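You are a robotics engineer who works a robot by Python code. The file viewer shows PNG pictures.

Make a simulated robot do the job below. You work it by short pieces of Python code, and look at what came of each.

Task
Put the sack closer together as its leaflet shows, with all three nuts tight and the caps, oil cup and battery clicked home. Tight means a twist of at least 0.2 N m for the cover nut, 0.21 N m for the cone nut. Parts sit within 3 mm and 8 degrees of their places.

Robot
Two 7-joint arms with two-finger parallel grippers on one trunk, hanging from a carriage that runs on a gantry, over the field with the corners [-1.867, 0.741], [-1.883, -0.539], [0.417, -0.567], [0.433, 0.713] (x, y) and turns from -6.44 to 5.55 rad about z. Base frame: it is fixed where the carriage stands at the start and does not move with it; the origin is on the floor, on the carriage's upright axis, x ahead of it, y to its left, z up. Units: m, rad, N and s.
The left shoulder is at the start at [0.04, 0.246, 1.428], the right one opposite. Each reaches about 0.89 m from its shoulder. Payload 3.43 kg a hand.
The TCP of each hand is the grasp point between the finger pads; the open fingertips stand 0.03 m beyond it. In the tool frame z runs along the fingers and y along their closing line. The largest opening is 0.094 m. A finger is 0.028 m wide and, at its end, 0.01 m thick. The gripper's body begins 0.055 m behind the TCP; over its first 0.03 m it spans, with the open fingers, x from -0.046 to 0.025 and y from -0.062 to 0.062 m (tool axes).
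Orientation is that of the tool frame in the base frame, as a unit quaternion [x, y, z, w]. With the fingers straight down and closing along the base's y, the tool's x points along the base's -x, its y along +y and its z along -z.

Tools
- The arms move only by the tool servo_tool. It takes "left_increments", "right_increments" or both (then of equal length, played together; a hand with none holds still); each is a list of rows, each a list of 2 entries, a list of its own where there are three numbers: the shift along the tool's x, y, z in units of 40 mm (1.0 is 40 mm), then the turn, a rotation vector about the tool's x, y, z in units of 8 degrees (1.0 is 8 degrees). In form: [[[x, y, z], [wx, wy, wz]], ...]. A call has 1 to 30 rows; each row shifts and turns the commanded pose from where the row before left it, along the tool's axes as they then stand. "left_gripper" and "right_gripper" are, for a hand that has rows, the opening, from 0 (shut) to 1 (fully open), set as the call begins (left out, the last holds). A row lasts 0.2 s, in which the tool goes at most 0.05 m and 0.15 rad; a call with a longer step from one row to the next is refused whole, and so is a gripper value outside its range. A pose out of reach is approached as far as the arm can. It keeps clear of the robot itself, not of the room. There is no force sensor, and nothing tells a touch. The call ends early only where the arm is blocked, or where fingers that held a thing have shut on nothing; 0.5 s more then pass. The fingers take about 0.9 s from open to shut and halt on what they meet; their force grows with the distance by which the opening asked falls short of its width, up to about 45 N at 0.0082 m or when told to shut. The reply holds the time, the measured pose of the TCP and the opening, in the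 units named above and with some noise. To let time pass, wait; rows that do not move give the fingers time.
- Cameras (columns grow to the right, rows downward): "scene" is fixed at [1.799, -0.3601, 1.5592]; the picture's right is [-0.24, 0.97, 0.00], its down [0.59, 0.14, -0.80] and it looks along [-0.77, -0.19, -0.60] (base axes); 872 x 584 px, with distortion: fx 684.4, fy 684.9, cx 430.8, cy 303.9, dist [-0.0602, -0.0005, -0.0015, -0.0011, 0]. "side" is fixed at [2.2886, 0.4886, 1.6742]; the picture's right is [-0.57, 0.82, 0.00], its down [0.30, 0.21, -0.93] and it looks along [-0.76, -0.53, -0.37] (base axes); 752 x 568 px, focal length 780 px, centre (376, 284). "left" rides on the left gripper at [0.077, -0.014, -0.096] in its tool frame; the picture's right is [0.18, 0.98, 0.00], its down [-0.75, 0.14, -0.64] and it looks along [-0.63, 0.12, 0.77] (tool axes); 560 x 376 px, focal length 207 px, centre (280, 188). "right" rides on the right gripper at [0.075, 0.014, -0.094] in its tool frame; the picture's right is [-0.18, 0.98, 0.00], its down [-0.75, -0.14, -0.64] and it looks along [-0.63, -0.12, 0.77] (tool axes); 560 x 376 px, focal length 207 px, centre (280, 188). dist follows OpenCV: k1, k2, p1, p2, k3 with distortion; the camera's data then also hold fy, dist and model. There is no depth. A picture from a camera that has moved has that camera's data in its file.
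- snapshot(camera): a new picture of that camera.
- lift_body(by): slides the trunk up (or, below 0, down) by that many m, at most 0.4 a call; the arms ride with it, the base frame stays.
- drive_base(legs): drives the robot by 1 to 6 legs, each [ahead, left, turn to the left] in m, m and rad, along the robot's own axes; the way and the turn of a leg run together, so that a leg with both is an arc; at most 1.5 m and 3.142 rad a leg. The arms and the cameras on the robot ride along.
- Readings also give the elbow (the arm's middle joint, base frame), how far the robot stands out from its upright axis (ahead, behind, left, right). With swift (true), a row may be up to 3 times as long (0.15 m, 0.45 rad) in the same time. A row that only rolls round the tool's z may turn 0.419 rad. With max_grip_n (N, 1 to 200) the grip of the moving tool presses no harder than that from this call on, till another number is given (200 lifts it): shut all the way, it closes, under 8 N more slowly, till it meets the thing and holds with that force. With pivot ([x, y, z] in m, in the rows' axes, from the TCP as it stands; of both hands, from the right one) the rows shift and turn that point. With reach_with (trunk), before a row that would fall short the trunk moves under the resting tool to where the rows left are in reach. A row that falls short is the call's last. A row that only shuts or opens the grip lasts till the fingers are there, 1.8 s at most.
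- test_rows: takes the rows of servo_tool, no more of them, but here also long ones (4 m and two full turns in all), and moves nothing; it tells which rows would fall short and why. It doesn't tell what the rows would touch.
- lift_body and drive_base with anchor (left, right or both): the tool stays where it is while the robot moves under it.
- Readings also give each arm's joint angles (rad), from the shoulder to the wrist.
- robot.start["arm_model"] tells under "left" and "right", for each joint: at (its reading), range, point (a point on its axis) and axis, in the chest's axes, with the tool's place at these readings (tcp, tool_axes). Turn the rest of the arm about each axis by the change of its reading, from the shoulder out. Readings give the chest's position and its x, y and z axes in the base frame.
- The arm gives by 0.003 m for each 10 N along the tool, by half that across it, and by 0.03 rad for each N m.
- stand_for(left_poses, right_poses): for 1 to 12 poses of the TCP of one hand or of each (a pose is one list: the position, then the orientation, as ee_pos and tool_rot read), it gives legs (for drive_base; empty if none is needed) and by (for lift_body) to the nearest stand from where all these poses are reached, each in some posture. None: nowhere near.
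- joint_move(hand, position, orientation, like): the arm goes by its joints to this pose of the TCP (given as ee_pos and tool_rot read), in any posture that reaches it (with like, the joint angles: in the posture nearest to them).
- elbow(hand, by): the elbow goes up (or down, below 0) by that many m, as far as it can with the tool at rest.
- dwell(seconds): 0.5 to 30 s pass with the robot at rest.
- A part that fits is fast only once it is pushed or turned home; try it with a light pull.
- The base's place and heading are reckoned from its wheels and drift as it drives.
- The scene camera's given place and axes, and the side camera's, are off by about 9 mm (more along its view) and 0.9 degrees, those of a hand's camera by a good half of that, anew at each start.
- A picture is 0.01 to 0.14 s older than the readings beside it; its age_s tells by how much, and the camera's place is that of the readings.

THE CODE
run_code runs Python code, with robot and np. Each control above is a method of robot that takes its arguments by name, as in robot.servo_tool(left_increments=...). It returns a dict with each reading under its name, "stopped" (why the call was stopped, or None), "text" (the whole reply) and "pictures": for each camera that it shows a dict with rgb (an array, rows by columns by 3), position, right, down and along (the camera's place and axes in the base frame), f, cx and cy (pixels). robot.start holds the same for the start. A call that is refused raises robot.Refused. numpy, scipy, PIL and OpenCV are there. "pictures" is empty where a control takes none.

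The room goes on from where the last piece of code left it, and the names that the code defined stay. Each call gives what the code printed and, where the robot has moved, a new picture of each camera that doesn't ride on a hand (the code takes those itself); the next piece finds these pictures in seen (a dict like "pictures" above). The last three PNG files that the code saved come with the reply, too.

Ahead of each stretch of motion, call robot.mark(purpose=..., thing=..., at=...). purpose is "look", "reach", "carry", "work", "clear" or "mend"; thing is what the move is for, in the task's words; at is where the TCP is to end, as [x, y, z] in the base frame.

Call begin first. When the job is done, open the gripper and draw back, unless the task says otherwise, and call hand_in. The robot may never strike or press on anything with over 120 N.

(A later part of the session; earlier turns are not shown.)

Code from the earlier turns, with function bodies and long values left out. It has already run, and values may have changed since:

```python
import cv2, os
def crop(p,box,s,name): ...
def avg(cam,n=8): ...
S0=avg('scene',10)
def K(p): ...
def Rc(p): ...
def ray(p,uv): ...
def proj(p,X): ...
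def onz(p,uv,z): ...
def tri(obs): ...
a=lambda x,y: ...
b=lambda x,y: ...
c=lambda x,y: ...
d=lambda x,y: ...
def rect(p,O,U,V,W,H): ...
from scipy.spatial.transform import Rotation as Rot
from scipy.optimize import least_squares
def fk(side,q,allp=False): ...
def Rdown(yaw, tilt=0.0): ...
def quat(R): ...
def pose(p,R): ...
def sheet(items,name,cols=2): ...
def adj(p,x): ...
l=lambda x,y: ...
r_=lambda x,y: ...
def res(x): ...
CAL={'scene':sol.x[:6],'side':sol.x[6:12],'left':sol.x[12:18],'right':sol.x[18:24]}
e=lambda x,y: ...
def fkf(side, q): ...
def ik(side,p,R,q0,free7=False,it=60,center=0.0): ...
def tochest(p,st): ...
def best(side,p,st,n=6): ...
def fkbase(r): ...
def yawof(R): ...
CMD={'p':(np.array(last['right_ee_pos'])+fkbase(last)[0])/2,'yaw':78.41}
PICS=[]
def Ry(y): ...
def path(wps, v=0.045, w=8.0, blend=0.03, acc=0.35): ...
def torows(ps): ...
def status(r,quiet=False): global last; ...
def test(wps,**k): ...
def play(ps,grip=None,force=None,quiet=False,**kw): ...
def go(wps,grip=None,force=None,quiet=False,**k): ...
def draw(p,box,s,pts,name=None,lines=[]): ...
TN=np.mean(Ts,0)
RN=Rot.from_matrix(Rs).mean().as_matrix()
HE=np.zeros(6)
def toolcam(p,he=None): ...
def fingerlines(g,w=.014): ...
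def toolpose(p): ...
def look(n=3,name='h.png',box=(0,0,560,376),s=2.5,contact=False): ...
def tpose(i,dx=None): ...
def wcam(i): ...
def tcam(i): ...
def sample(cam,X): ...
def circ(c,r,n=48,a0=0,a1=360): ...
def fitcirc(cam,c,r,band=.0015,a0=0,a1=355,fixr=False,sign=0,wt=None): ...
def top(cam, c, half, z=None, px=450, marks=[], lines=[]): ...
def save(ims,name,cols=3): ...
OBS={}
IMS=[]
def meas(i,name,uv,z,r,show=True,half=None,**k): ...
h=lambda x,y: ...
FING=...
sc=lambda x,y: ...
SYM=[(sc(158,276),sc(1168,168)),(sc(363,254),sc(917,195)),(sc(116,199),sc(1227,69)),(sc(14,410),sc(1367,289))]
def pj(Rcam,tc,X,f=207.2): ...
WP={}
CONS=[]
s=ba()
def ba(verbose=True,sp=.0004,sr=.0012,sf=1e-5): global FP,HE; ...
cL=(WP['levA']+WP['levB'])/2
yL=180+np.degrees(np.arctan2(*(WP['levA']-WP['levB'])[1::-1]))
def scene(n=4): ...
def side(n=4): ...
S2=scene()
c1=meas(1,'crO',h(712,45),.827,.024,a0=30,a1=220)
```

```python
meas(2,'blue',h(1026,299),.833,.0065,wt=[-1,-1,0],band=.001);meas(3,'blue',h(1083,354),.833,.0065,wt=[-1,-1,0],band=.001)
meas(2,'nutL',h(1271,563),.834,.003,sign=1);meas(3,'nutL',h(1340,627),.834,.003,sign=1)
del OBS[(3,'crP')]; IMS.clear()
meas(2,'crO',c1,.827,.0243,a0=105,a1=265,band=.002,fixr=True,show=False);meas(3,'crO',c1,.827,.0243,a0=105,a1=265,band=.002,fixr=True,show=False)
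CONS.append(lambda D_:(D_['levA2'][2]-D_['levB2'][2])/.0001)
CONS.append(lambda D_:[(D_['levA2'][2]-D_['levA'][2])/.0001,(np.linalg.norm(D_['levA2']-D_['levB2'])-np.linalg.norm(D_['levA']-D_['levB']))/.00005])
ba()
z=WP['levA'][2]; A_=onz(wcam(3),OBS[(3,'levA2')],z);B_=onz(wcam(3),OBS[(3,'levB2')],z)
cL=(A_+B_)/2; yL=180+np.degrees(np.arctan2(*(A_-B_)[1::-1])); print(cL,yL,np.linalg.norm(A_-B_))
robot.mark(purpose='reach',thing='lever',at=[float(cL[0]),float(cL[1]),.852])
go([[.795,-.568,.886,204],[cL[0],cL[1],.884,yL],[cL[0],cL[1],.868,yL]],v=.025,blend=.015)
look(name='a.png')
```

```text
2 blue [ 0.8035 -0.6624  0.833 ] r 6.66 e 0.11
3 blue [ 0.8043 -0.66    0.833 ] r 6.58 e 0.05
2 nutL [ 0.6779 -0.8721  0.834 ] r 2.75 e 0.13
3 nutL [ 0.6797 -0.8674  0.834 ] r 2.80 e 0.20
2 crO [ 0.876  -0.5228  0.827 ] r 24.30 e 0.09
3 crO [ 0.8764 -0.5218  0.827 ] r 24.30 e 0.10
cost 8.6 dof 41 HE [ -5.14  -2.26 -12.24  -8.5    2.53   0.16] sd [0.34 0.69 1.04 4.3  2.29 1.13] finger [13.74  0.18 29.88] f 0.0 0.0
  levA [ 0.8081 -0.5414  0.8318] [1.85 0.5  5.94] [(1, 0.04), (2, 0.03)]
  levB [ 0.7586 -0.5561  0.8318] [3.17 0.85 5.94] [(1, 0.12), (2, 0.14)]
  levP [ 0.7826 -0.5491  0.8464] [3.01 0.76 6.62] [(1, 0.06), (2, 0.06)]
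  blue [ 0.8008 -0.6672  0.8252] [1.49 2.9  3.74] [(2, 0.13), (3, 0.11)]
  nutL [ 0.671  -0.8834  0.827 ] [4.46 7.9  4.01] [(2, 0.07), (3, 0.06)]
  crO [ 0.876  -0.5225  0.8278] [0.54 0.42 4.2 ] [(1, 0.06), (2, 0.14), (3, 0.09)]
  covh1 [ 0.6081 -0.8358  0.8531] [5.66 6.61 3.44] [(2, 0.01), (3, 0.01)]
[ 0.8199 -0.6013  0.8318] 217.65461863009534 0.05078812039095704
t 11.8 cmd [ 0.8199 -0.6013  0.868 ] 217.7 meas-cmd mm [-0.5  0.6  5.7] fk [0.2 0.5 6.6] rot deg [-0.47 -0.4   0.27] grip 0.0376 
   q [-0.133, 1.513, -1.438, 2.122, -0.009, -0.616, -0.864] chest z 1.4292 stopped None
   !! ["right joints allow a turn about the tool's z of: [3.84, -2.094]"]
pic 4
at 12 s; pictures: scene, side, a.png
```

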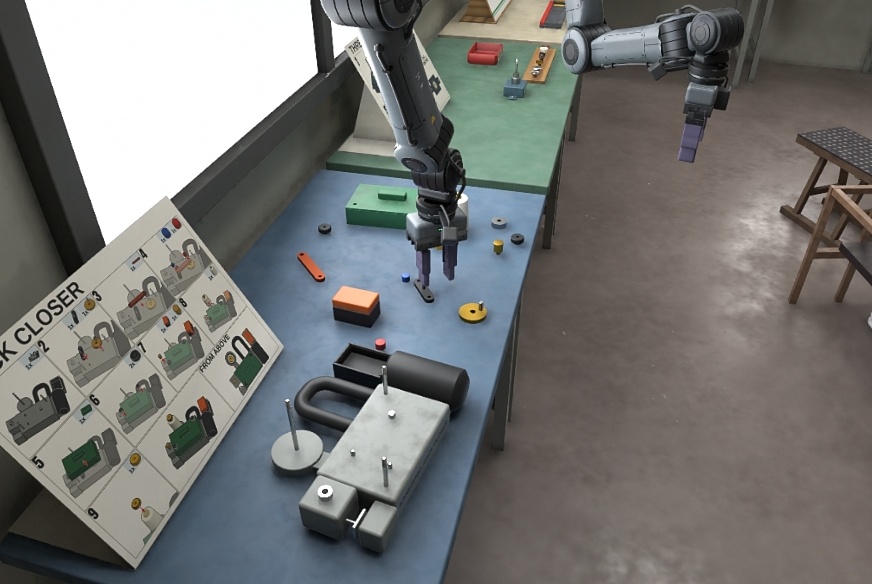

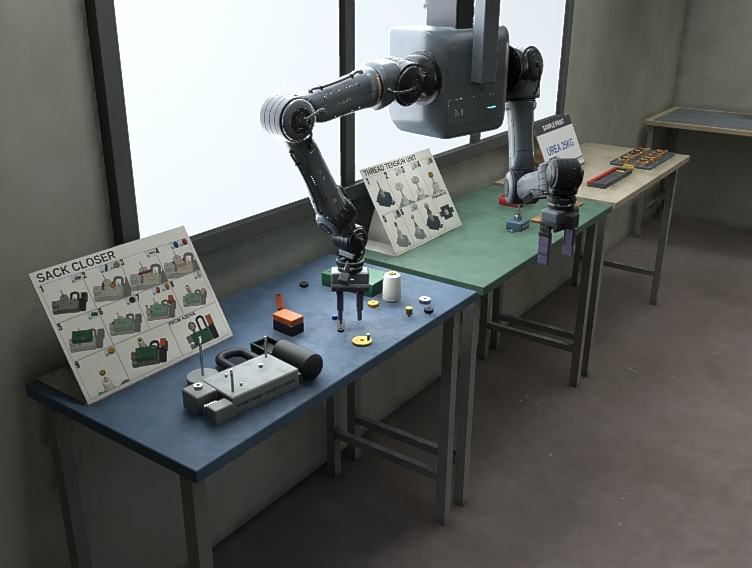

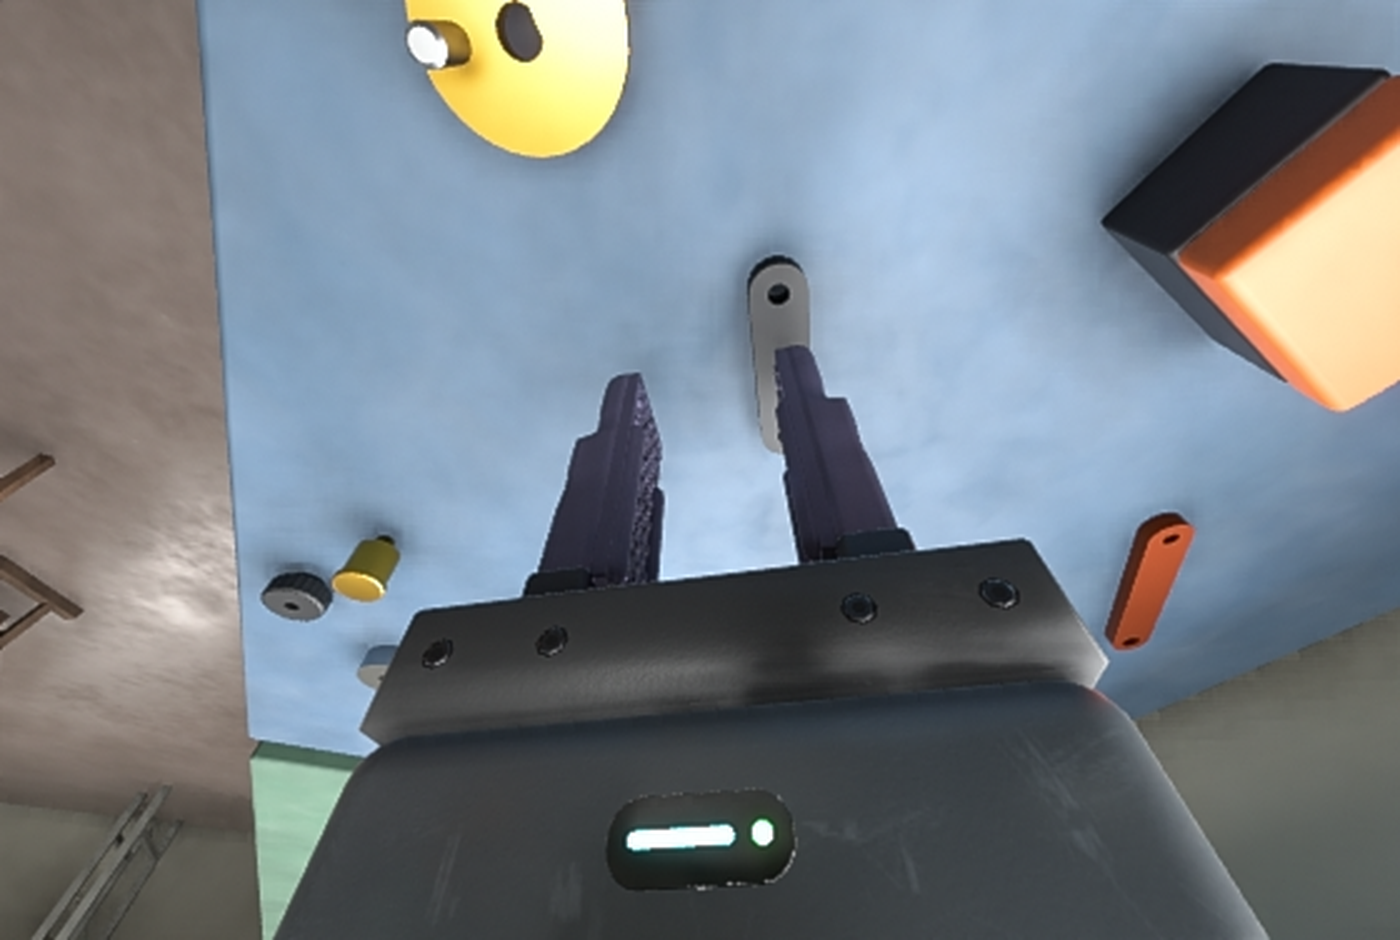

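```python
S3=scene()
robot.mark(purpose='mend',thing='lever',at=[.8199,-.6013,.886])
go([[*CMD['p'][:2],.886,CMD['yaw']]],v=.025)
look(name='a.png'); S4=scene()
save([draw(x,(385,255,465,315),5,[]) for x in (S2,S3,S4)],'b.png')
```

```text
t 12.9 cmd [ 0.8199 -0.6013  0.886 ] 217.7 meas-cmd mm [ 0.3  0.7 -0.6] fk [ 0.4 -0.2 -1.1] rot deg [-0.07 -0.15  0.05] grip 0.0378 
   q [-0.14, 1.55, -1.44, 2.157, 0.01, -0.609, -0.869] chest z 1.4278 stopped None
   !! ["right joints allow a turn about the tool's z of: [3.84, -2.094]"]
pic 5
at 13 s; pictures: scene, side, a.png, b.png
```

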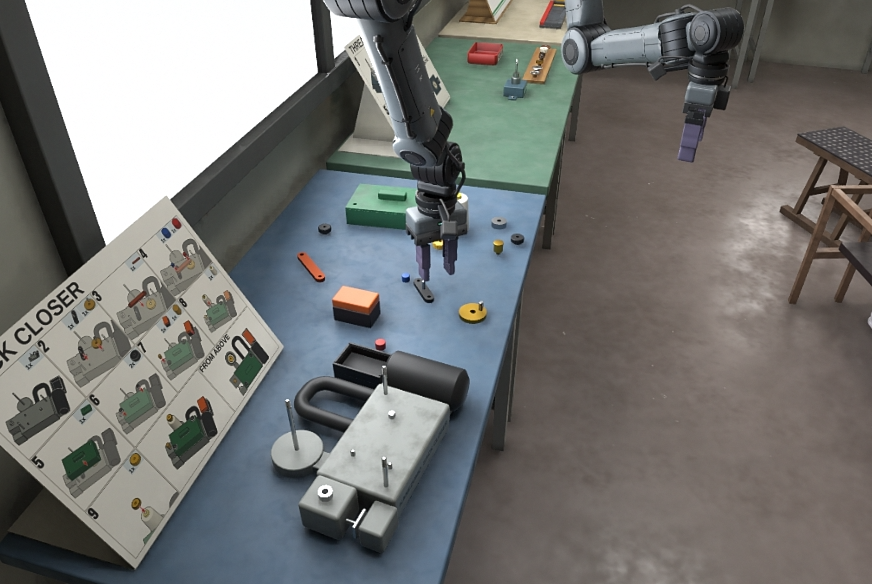

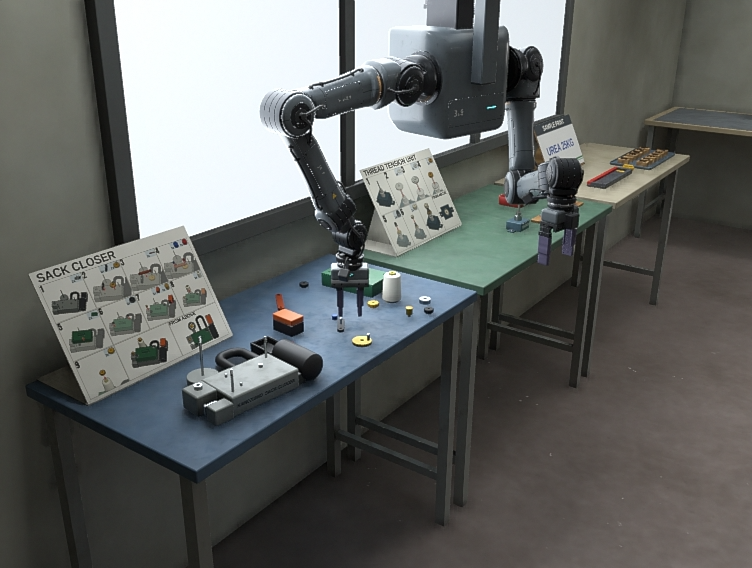

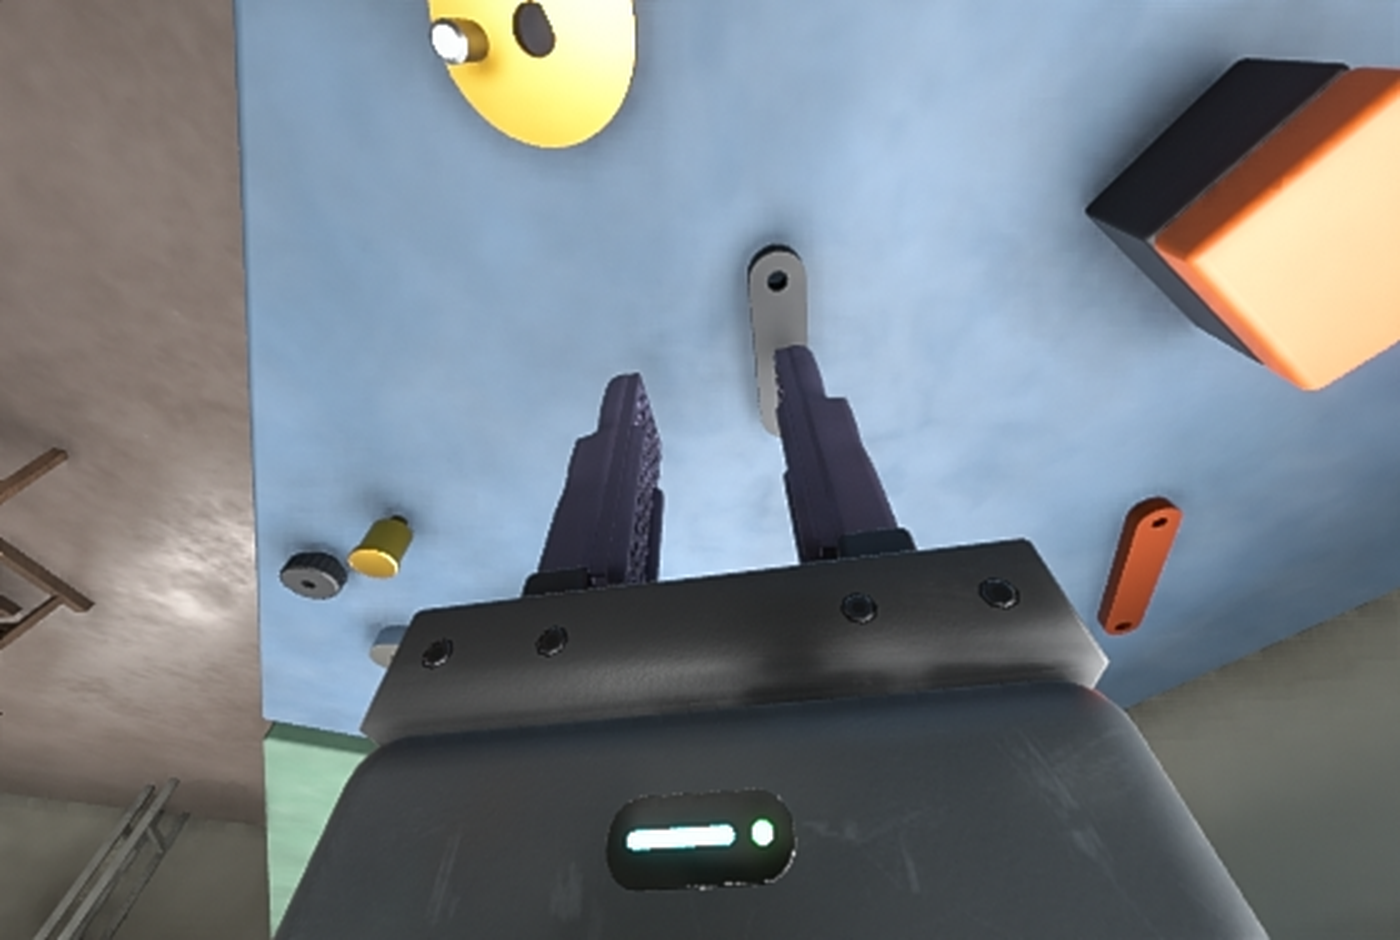

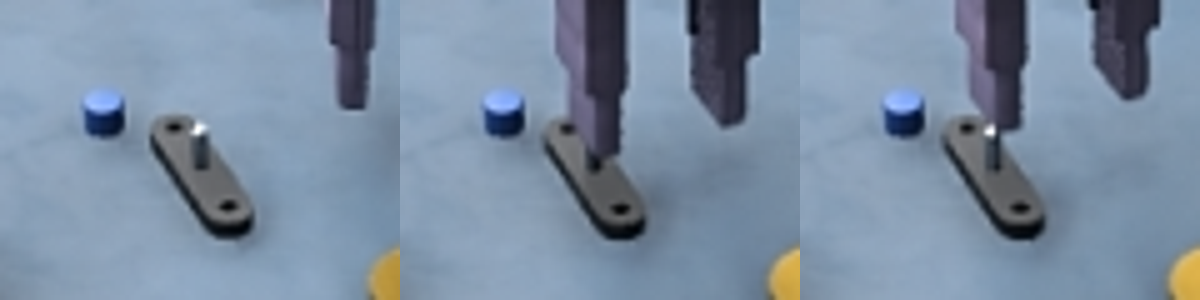

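```python
meas(4,'levA3',h(778,293),.828,.003);meas(5,'levA3',h(777,280),.828,.003)
for i in (4,5):
    meas(i,'crO',WP['crO'],.828,.0242,a0=150,a1=310,band=.002,fixr=True,show=False)
    meas(i,'crH',WP['crO'],.828,.005)
meas(1,'crH',WP['crO'],.828,.005)
meas(4,'crP',h(426,45),.844,.003,sign=-1);meas(5,'crP',h(448,41),.844,.003,sign=-1)
meas(1,'nutR',h(982,442),.833,.0027,sign=1);meas(4,'nutR',h(291,606),.833,.0027,sign=1);meas(5,'nutR',h(308,584),.833,.0027,sign=1)
meas(1,'oil',h(991,373),.848,.010,wt=[-1,0,0]);meas(4,'oil',h(358,586),.848,.010,wt=[-1,0,0]);meas(5,'oil',h(374,563),.848,.010,wt=[-1,0,0])
meas(5,None,h(1159,522),.828,.003,sign=1);meas(5,None,h(1122,626),.828,.004,sign=1)
save(IMS,'a.png',5);IMS.clear()
CONS.append(lambda D_:(D_['levA3'][2]-D_['levA'][2])/.0001)
ba()
A_=WP['levA3']
save([top(wcam(5),A_-[.02,.017,0],.045,px=600),top(S4,A_-[.02,.017,0],.045,z=.827,px=600)],'b.png')
```

```text
4 levA3 [ 0.852 -0.606  0.828] r 3.15 e 0.05
5 levA3 [ 0.8523 -0.607   0.828 ] r 3.15 e 0.05
4 crO [ 0.8761 -0.5229  0.828 ] r 24.20 e 0.15
4 crH [ 0.8756 -0.5233  0.828 ] r 5.02 e 0.09
5 crO [ 0.8766 -0.5232  0.828 ] r 24.20 e 0.10
5 crH [ 0.8762 -0.5235  0.828 ] r 5.02 e 0.09
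1 crH [ 0.8757 -0.5221  0.828 ] r 4.92 e 0.09
4 crP [ 0.8669 -0.5106  0.844 ] r 2.92 e 0.09
5 crP [ 0.8675 -0.5108  0.844 ] r 2.92 e 0.06
1 nutR [ 0.6243 -0.4832  0.833 ] r 2.76 e 0.09
4 nutR [ 0.627  -0.4833  0.833 ] r 2.86 e 0.09
5 nutR [ 0.6261 -0.4837  0.833 ] r 2.90 e 0.11
1 oil [ 0.6769 -0.514   0.848 ] r 9.47 e 0.24
4 oil [ 0.6821 -0.5148  0.848 ] r 8.53 e 0.24
5 oil [ 0.6786 -0.5154  0.848 ] r 10.21 e 0.35
5 None [ 0.8391 -0.8183  0.828 ] r 2.98 e 0.14
5 None [ 0.7786 -0.88    0.828 ] r 3.95 e 0.14
cost 18.1 dof 59 HE [ -5.04  -2.33 -12.21  -8.97   1.9    0.39] sd [0.33 0.67 0.92 4.04 2.2  1.05] finger [13.74  0.17 29.87] f 0.0 0.0
  levA [ 0.8071 -0.5415  0.8287] [1.72 0.47 5.54] [(1, 0.02), (2, 0.02)]
  levB [ 0.7569 -0.5563  0.8287] [2.95 0.8  5.54] [(1, 0.09), (2, 0.1)]
  levP [ 0.7817 -0.5491  0.8444] [2.94 0.74 6.5 ] [(1, 0.03), (2, 0.03)]
  crP [ 0.8666 -0.5095  0.8405] [0.54 0.45 2.12] [(1, 0.14), (4, 0.17), (5, 0.11)]
  crH [ 0.8753 -0.5222  0.822 ] [0.52 0.4  2.65] [(1, 0.16), (4, 0.13), (5, 0.06)]
  blue [ 0.801  -0.6663  0.8262] [1.41 2.73 3.56] [(2, 0.11), (3, 0.09)]
  nutL [ 0.6714 -0.882   0.8276] [4.38 7.75 3.98] [(2, 0.07), (3, 0.07)]
  crO [ 0.876  -0.5223  0.8246] [0.49 0.36 2.44] [(1, 0.28), (2, 0.09), (3, 0.1), (4, 0.09), (5, 0.02)]
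  covh1 [ 0.6088 -0.8346  0.8536] [5.56 6.48 3.42] [(2, 0.02), (3, 0.02)]
  levA3 [ 0.8524 -0.6063  0.8287] [1.55 1.77 5.54] [(4, 0.12), (5, 0.13)]
  nutR [ 0.6222 -0.4823  0.8308] [2.49 0.64 2.11] [(1, 0.19), (4, 0.15), (5, 0.18)]
  oil [ 0.6724 -0.5135  0.843 ] [1.91 0.48 2.  ] [(1, 0.03), (4, 0.47), (5, 0.66)]
at 13 s; pictures: a.png, b.png
```

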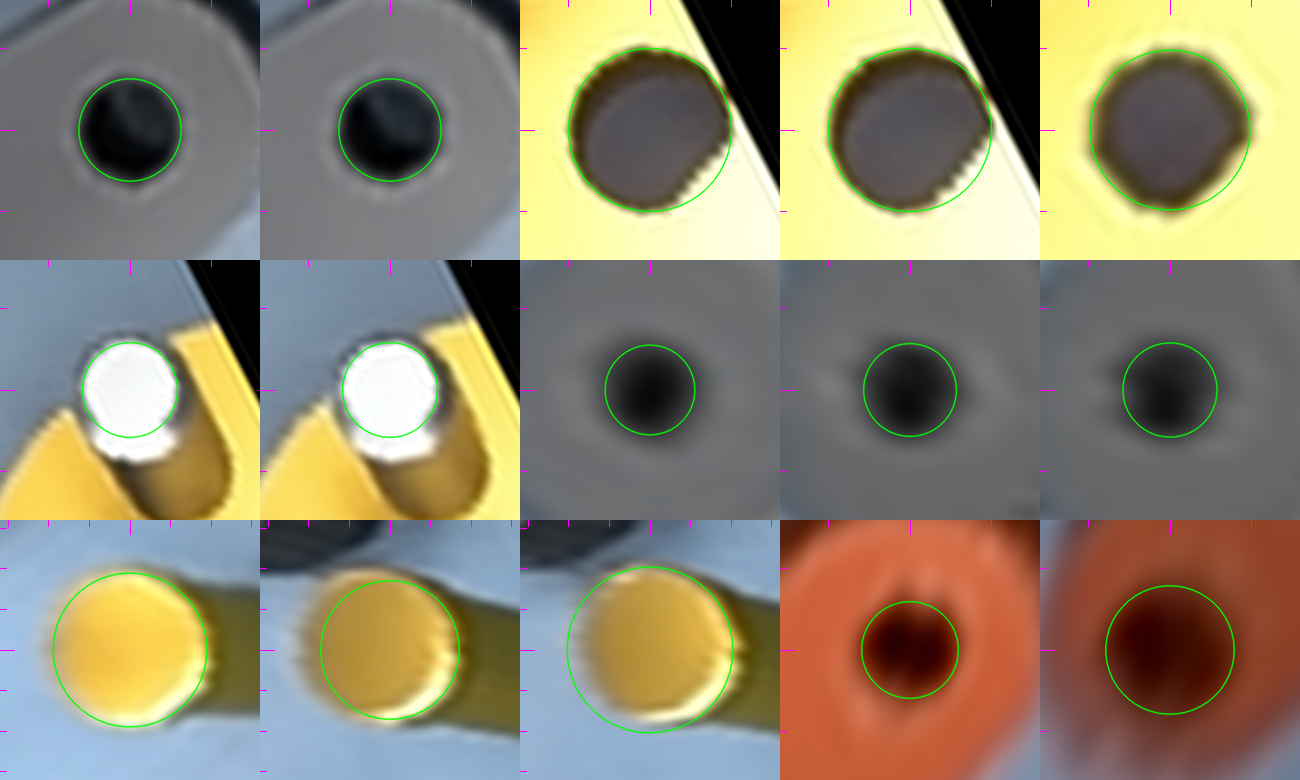

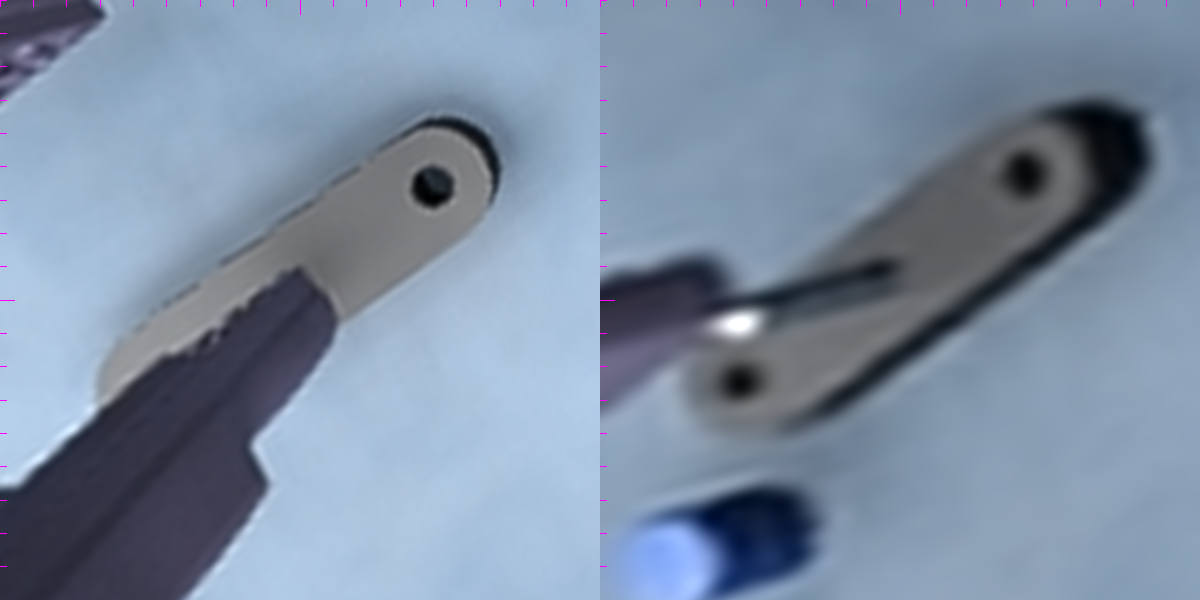

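```python
for i in (1,4,5): del OBS[(i,'oil')]
CONS.append(lambda D_:(D_['levP'][2]-.8442)/.0007)
CONS.append(lambda D_:np.r_[(D_['crH']-D_['crO'])/.0002,(D_['crO'][2]-D_['levA'][2])/.001])
ba(['levA3','crO','crP','nutR','blue'])
ZT=.822
cL=WP['levA3'][:2]-.026*np.array([np.cos(np.radians(35)),np.sin(np.radians(35))]);yL=215
robot.mark(purpose='reach',thing='lever',at=[float(cL[0]),float(cL[1]),.853])
go([[*cL,.882,yL],[*cL,.8532,yL]],v=.02,blend=.012)
look(name='a.png',box=(140,0,420,250),s=4)
```

```text
cost 18.5 dof 61 HE [ -5.03  -2.14 -12.27  -7.83   1.82   0.24] sd [0.33 0.64 0.91 3.86 2.21 1.04] finger [13.74  0.19 29.87] f 0.0 0.0
  crP [ 0.8668 -0.5097  0.8415] [0.53 0.44 2.03] [(1, 0.14), (4, 0.14), (5, 0.09)]
  blue [ 0.8012 -0.6663  0.8264] [1.39 2.74 3.57] [(2, 0.13), (3, 0.11)]
  crO [ 0.8761 -0.5224  0.8251] [0.48 0.34 2.27] [(1, 0.27), (2, 0.14), (3, 0.1), (4, 0.22), (5, 0.1)]
  levA3 [ 0.8515 -0.6074  0.8252] [0.72 0.87 2.42] [(4, 0.17), (5, 0.18)]
  nutR [ 0.6224 -0.4823  0.8308] [2.42 0.62 2.02] [(1, 0.2), (4, 0.2), (5, 0.05)]
t 14.1 cmd [ 0.8302 -0.6223  0.8532] 215.0 meas-cmd mm [-0.1  0.5  1.8] fk [ 0.9 -0.   0.7] rot deg [-0.07 -0.14 -0.09] grip 0.0378 
   q [-0.173, 1.484, -1.464, 2.035, 0.077, -0.55, -0.86] chest z 1.4278 stopped None
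   !! ["right joints allow a turn about the tool's z of: [3.84, -2.094]"]
pic 6
at 14 s; pictures: scene, side, a.png
```

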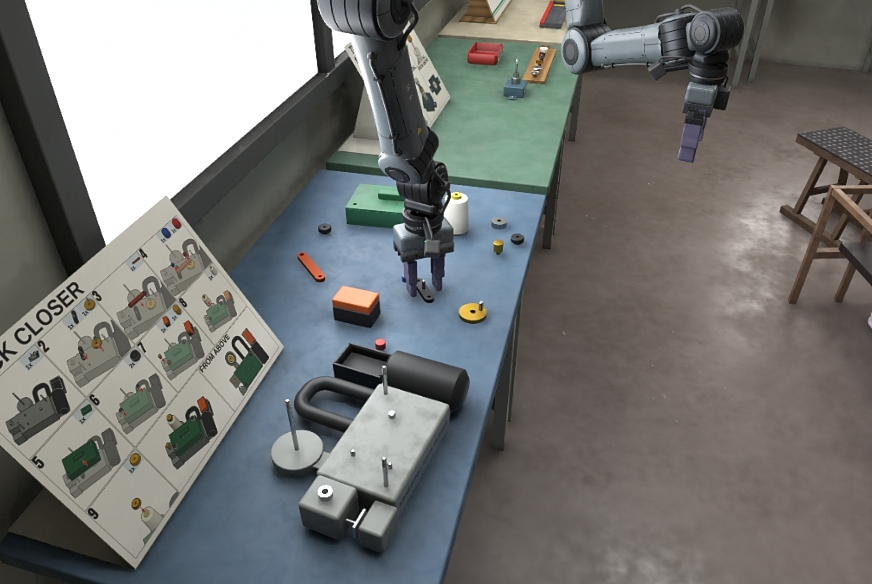

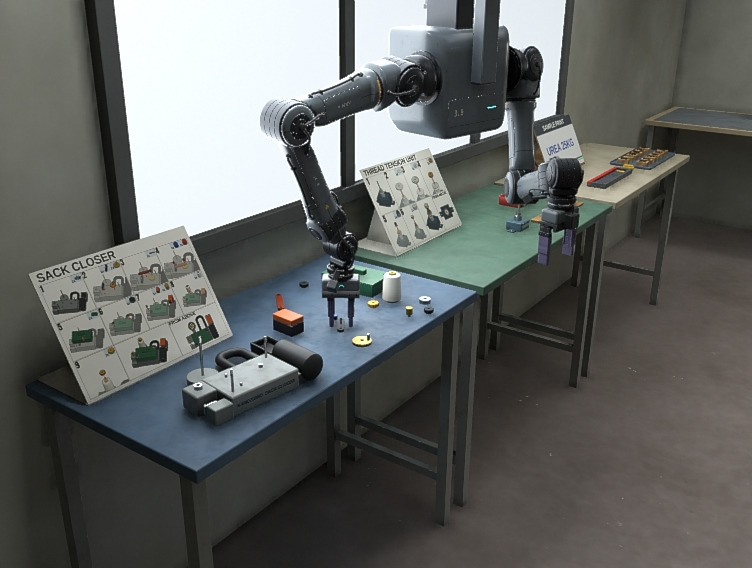

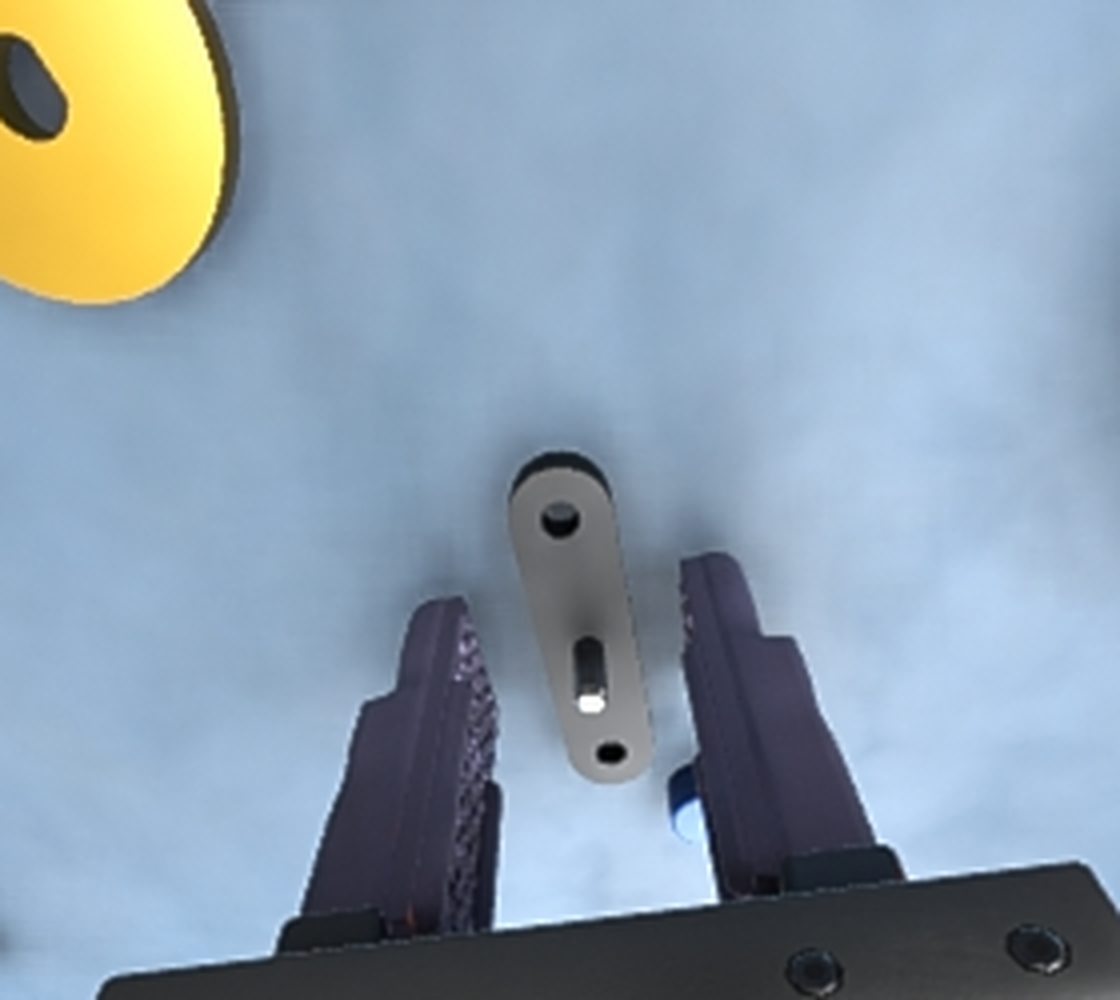

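```python
k4=lambda x,y:np.array([140+x/4,y/4])
meas(6,'levA3',k4(560,519),.827,.003);meas(6,'levB3',k4(611,752),.827,.003);meas(6,'levP3',k4(591,703),.844,.002,sign=-1,band=.001)
meas(6,'crH',WP['crO'],.826,.005);meas(6,'crO',WP['crO'],.826,.0242,a0=170,a1=290,band=.002,wt=[-1,0,0])
meas(6,None,k4(589,648),.827,.0027,a0=-50,a1=120,sign=1,band=.001)
CONS.append(lambda D_:[(D_['levA3'][2]-D_['levB3'][2])/.0001,(np.linalg.norm(D_['levA3']-D_['levB3'])-np.linalg.norm(D_['levA']-D_['levB']))/.00005])
save(IMS,'a.png',3);IMS.clear()
ba(['levA','levB','levA3','crO','crP','nutR','blue'])
for z in [.824,.826,.828]:
    A_=onz(wcam(6),OBS[(6,'levA3')],z);B_=onz(wcam(6),OBS[(6,'levB3')],z); m_=(A_+B_)/2
    zs=np.arange(.835,.85,.0001); zp=zs[np.argmin([np.linalg.norm((onz(wcam(6),OBS[(6,'levP3')],zz)-m_)[:2]) for zz in zs])]
    print(z,np.linalg.norm(A_-B_),[np.linalg.norm(onz(wcam(i),OBS[(i,'levA')],z)-onz(wcam(i),OBS[(i,'levB')],z)) for i in (1,2)],m_,'pin top',zp)
S5=scene();D5=side()
save([draw(S5,(395,265,455,315),10,[]),draw(D5,(315,295,375,345),10,[])],'b.png')
```

```text
6 levA3 [ 0.8521 -0.6077  0.827 ] r 3.22 e 0.05
6 levB3 [ 0.8099 -0.6384  0.827 ] r 3.03 e 0.08
6 levP3 [ 0.8311 -0.623   0.844 ] r 2.05 e 0.10
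6 crH [ 0.8757 -0.5243  0.826 ] r 5.14 e 0.07
6 crO [ 0.8759 -0.5242  0.826 ] r 24.00 e 0.05
6 None [ 0.8309 -0.6231  0.827 ] r 2.85 e 0.05
cost 22.8 dof 67 HE [ -4.95  -2.42 -12.46  -9.8    1.28   0.78] sd [0.33 0.64 0.87 3.82 2.19 1.02] finger [13.75  0.22 29.86] f 0.0 0.0
  levA [ 0.8056 -0.5419  0.8239] [0.84 0.31 1.94] [(1, 0.11), (2, 0.1)]
  levB [ 0.7541 -0.557   0.8239] [1.21 0.38 1.95] [(1, 0.23), (2, 0.22)]
  crP [ 0.8667 -0.5096  0.8403] [0.53 0.42 1.71] [(1, 0.09), (4, 0.12), (5, 0.09)]
  blue [ 0.8013 -0.6656  0.8274] [1.41 2.75 3.58] [(2, 0.12), (3, 0.1)]
  crO [ 0.8759 -0.5224  0.8235] [0.48 0.32 1.81] [(1, 0.24), (2, 0.12), (3, 0.13), (4, 0.37), (5, 0.23), (6, 0.32)]
  levA3 [ 0.8511 -0.608   0.8239] [0.69 0.67 1.95] [(4, 0.11), (5, 0.22), (6, 0.09)]
  nutR [ 0.6215 -0.4821  0.8305] [2.29 0.61 1.84] [(1, 0.18), (4, 0.2), (5, 0.05)]
0.824 0.05359710893584199 [np.float64(0.05344283496710413), np.float64(0.05375671230753747)] [ 0.8295 -0.6236  0.824 ] pin top 0.8412999999999993
0.826 0.052792640897156816 [np.float64(0.0530376470903723), np.float64(0.053201963312830426)] [ 0.8307 -0.623   0.826 ] pin top 0.8429999999999991
0.828 0.05198817285847152 [np.float64(0.052632459213640646), np.float64(0.052647214318123275)] [ 0.8318 -0.6224  0.828 ] pin top 0.8447999999999989
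at 14 s; pictures: a.png, b.png
```

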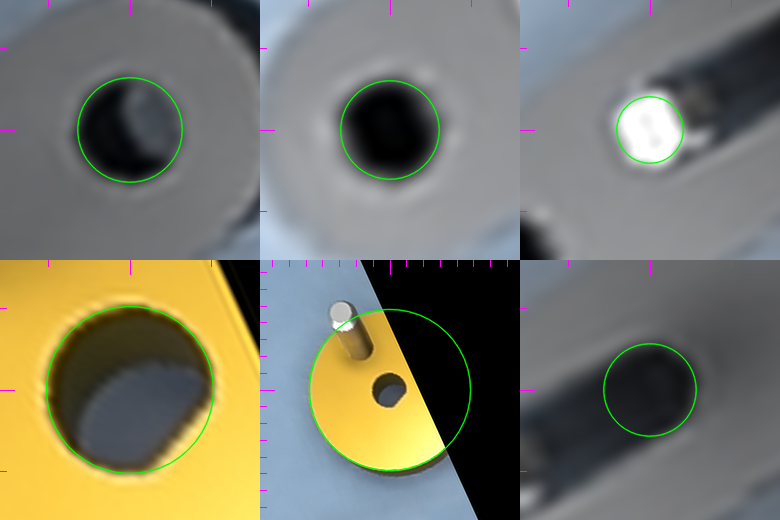

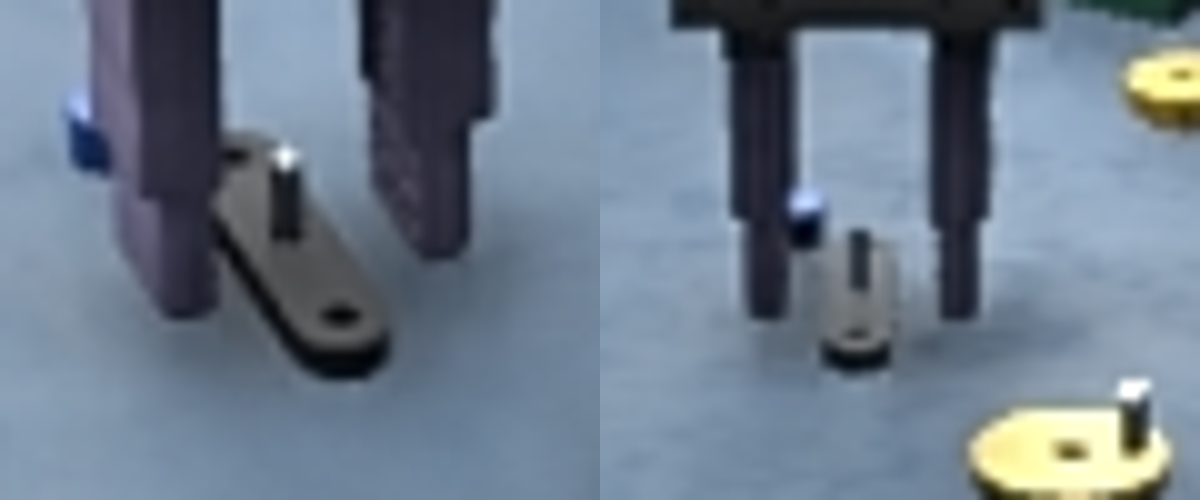

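```python
ZT=.820
def here(): return [*CMD['p'],CMD['yaw']]
def grip(g,force=None): return play(np.array([here()]),grip=g,force=force)
go([[.8303,-.6228,.8508,215.8]],v=.01)
grip(0,force=25)
look(name='a.png',box=(140,0,420,250),s=4)
robot.mark(purpose='carry',thing='lever',at=[1.263,-.576,.90])
go([[.8303,-.6228,.90,215.8],[.93,-.60,1.0,226]])
look(name='b.png')
for z in [.97,.90]: test([[1.263,-.576,1.0,261],[1.263,-.576,z,261]])
```

```text
t 14.6 cmd [ 0.8303 -0.6228  0.8508] 215.8 meas-cmd mm [1.  0.8 1.8] fk [ 0.4  0.8 -0.1] rot deg [ 0.    0.   -0.27] grip 0.0378 
   q [-0.171, 1.475, -1.464, 2.025, 0.075, -0.548, -0.874] chest z 1.4278 stopped None
   !! ["right joints allow a turn about the tool's z of: [3.84, -2.094]"]
t 16.3 cmd [ 0.8303 -0.6228  0.8508] 215.8 meas-cmd mm [1.2 0.7 1.8] fk [ 0.6  0.8 -0. ] rot deg [ 0.    0.   -0.27] grip 0.0173 
   q [-0.171, 1.475, -1.464, 2.025, 0.075, -0.548, -0.874] chest z 1.4278 stopped None
   !! ["right joints allow a turn about the tool's z of: [3.84, -2.094]"]
pic 7
t 18.1 cmd [ 0.93 -0.6   1.  ] 226.0 meas-cmd mm [0.3 0.7 0.3] fk [-0.2 -0.2 -0.7] rot deg [-0.15  0.06 -0.1 ] grip 0.0171 
   q [-0.154, 2.03, -1.396, 2.255, -0.007, -0.23, -0.922] chest z 1.4278 stopped None
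   !! ["right joints allow a turn about the tool's z of: [4.014, -2.094]"]
pic 8
every row is in reach
every row is in reach
at 18 s; pictures: scene, side, a.png, b.png
```

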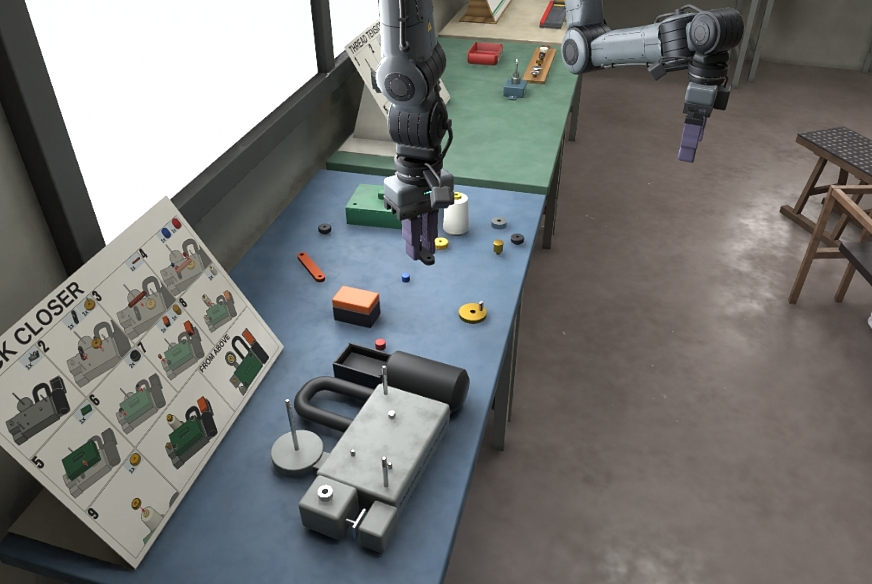

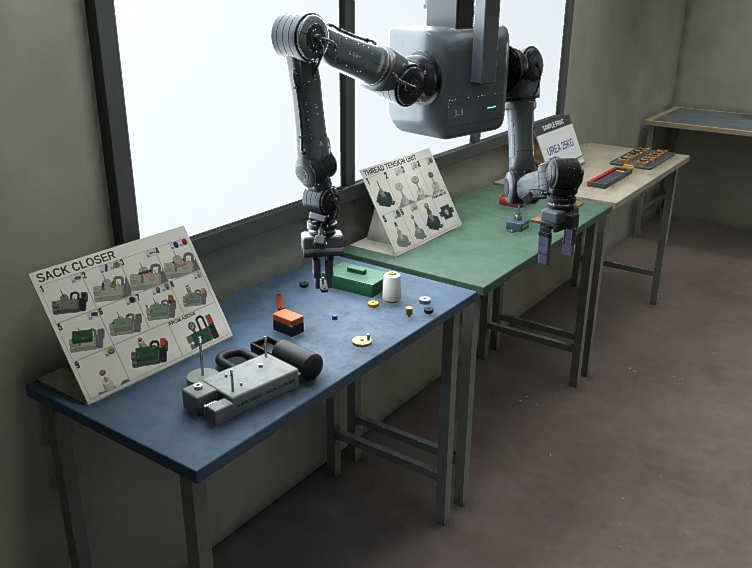

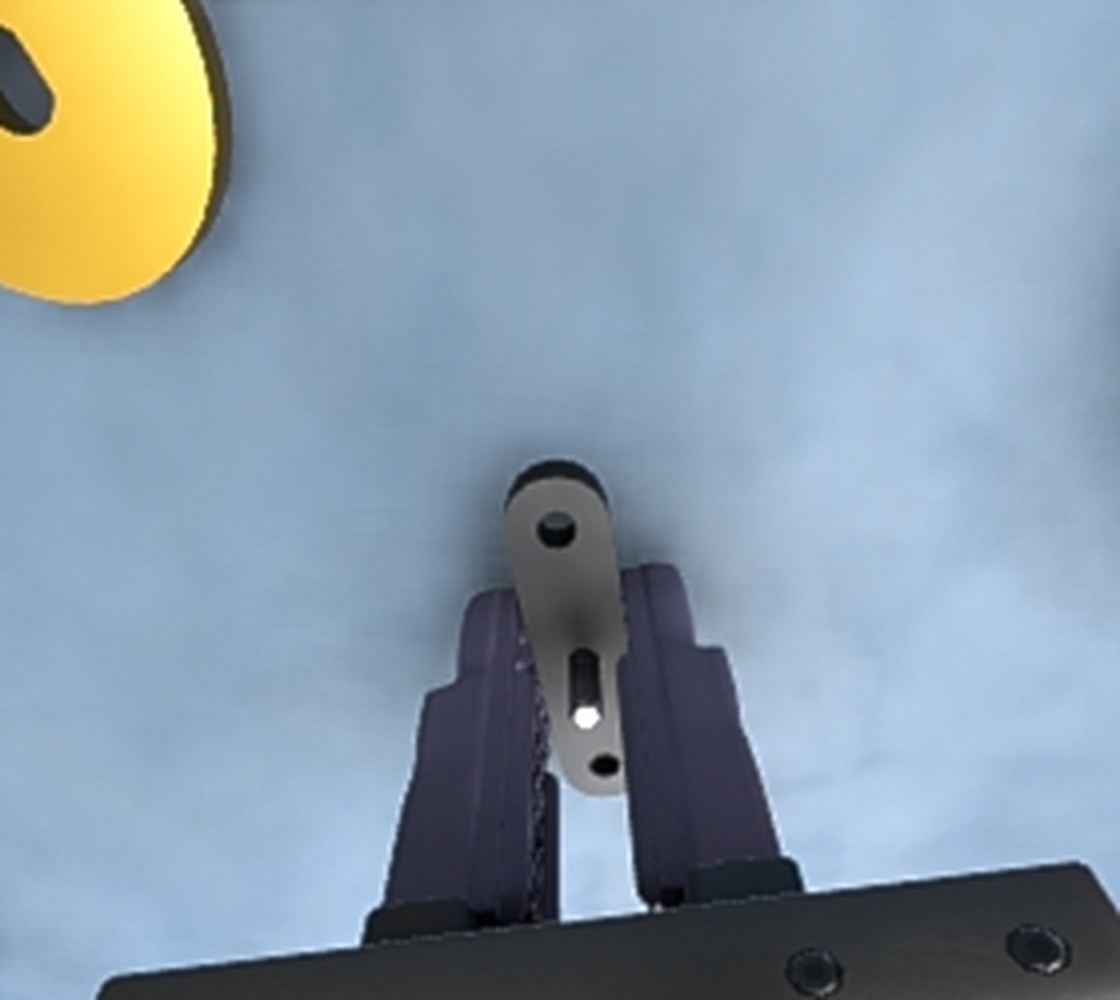

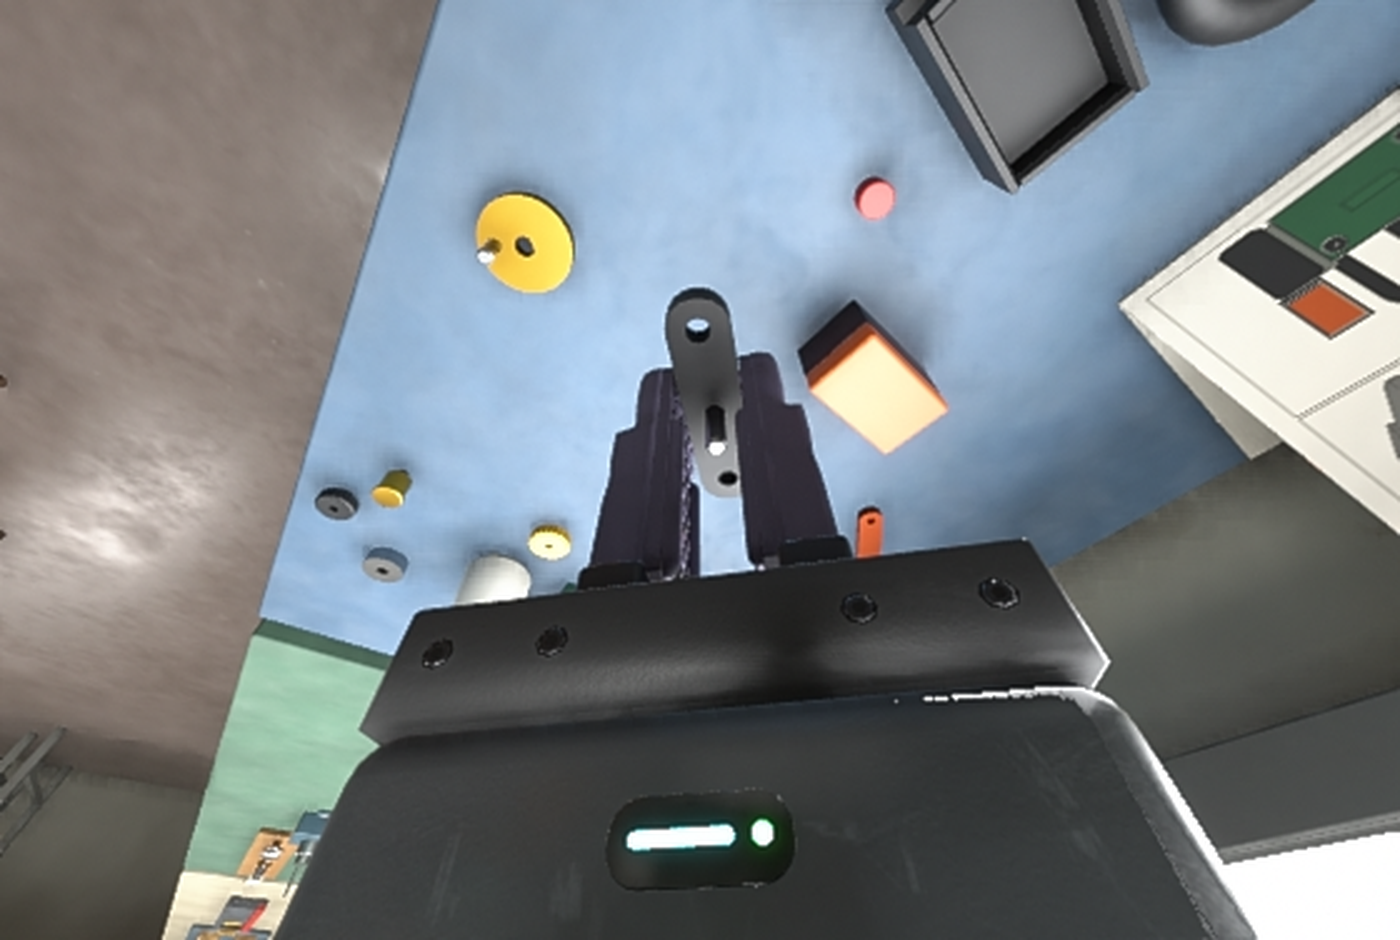

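```python
go([[1.13,-.586,1.0,246]])
look(name='a.png')
go([[1.263,-.577,1.0,261]])
look(name='b.png')
def lift(by,anchor=None):
    r=robot.lift_body(by=by,anchor=anchor) if anchor else robot.lift_body(by=by)
    if not anchor: CMD['p']=CMD['p']+[0,0,by]
    status(r); return r
lift(-.055)
look(name='c.png')
```

```text
t 19.9 cmd [ 1.13  -0.586  1.   ] 246.0 meas-cmd mm [ 0.8  0.1 -1.7] fk [ 0.5  0.1 -1.5] rot deg [ 0.03 -0.25  0.08] grip 0.0171 
   q [-0.216, 1.955, -1.232, 1.646, -0.101, 0.295, -1.258] chest z 1.4278 stopped None
   !! ["right joints allow a turn about the tool's z of: [4.538, -2.094]"]
pic 9
t 21.4 cmd [ 1.263 -0.577  1.   ] 261.0 meas-cmd mm [-0.1  0.1  0.8] fk [ 0.8 -0.4 -0.4] rot deg [ 0.07 -0.09 -0.24] grip 0.0171 
   q [-0.553, 1.696, -0.679, 0.972, -0.426, 0.661, -1.782] chest z 1.4278 stopped None
   !! ["right joints allow a turn about the tool's z of: [5.061, -1.745]"]
pic 10
t 22.6 cmd [ 1.263 -0.577  0.945] 261.0 meas-cmd mm [1.9 2.  0.8] fk [0.7 1.8 0.5] rot deg [ 0.06 -0.25 -0.24] grip 0.0171 
   q [-0.522, 1.691, -0.688, 0.969, -0.454, 0.658, -1.805] chest z 1.3726 stopped None
pic 11
at 23 s; pictures: scene, side, a.png, b.png, c.png
```

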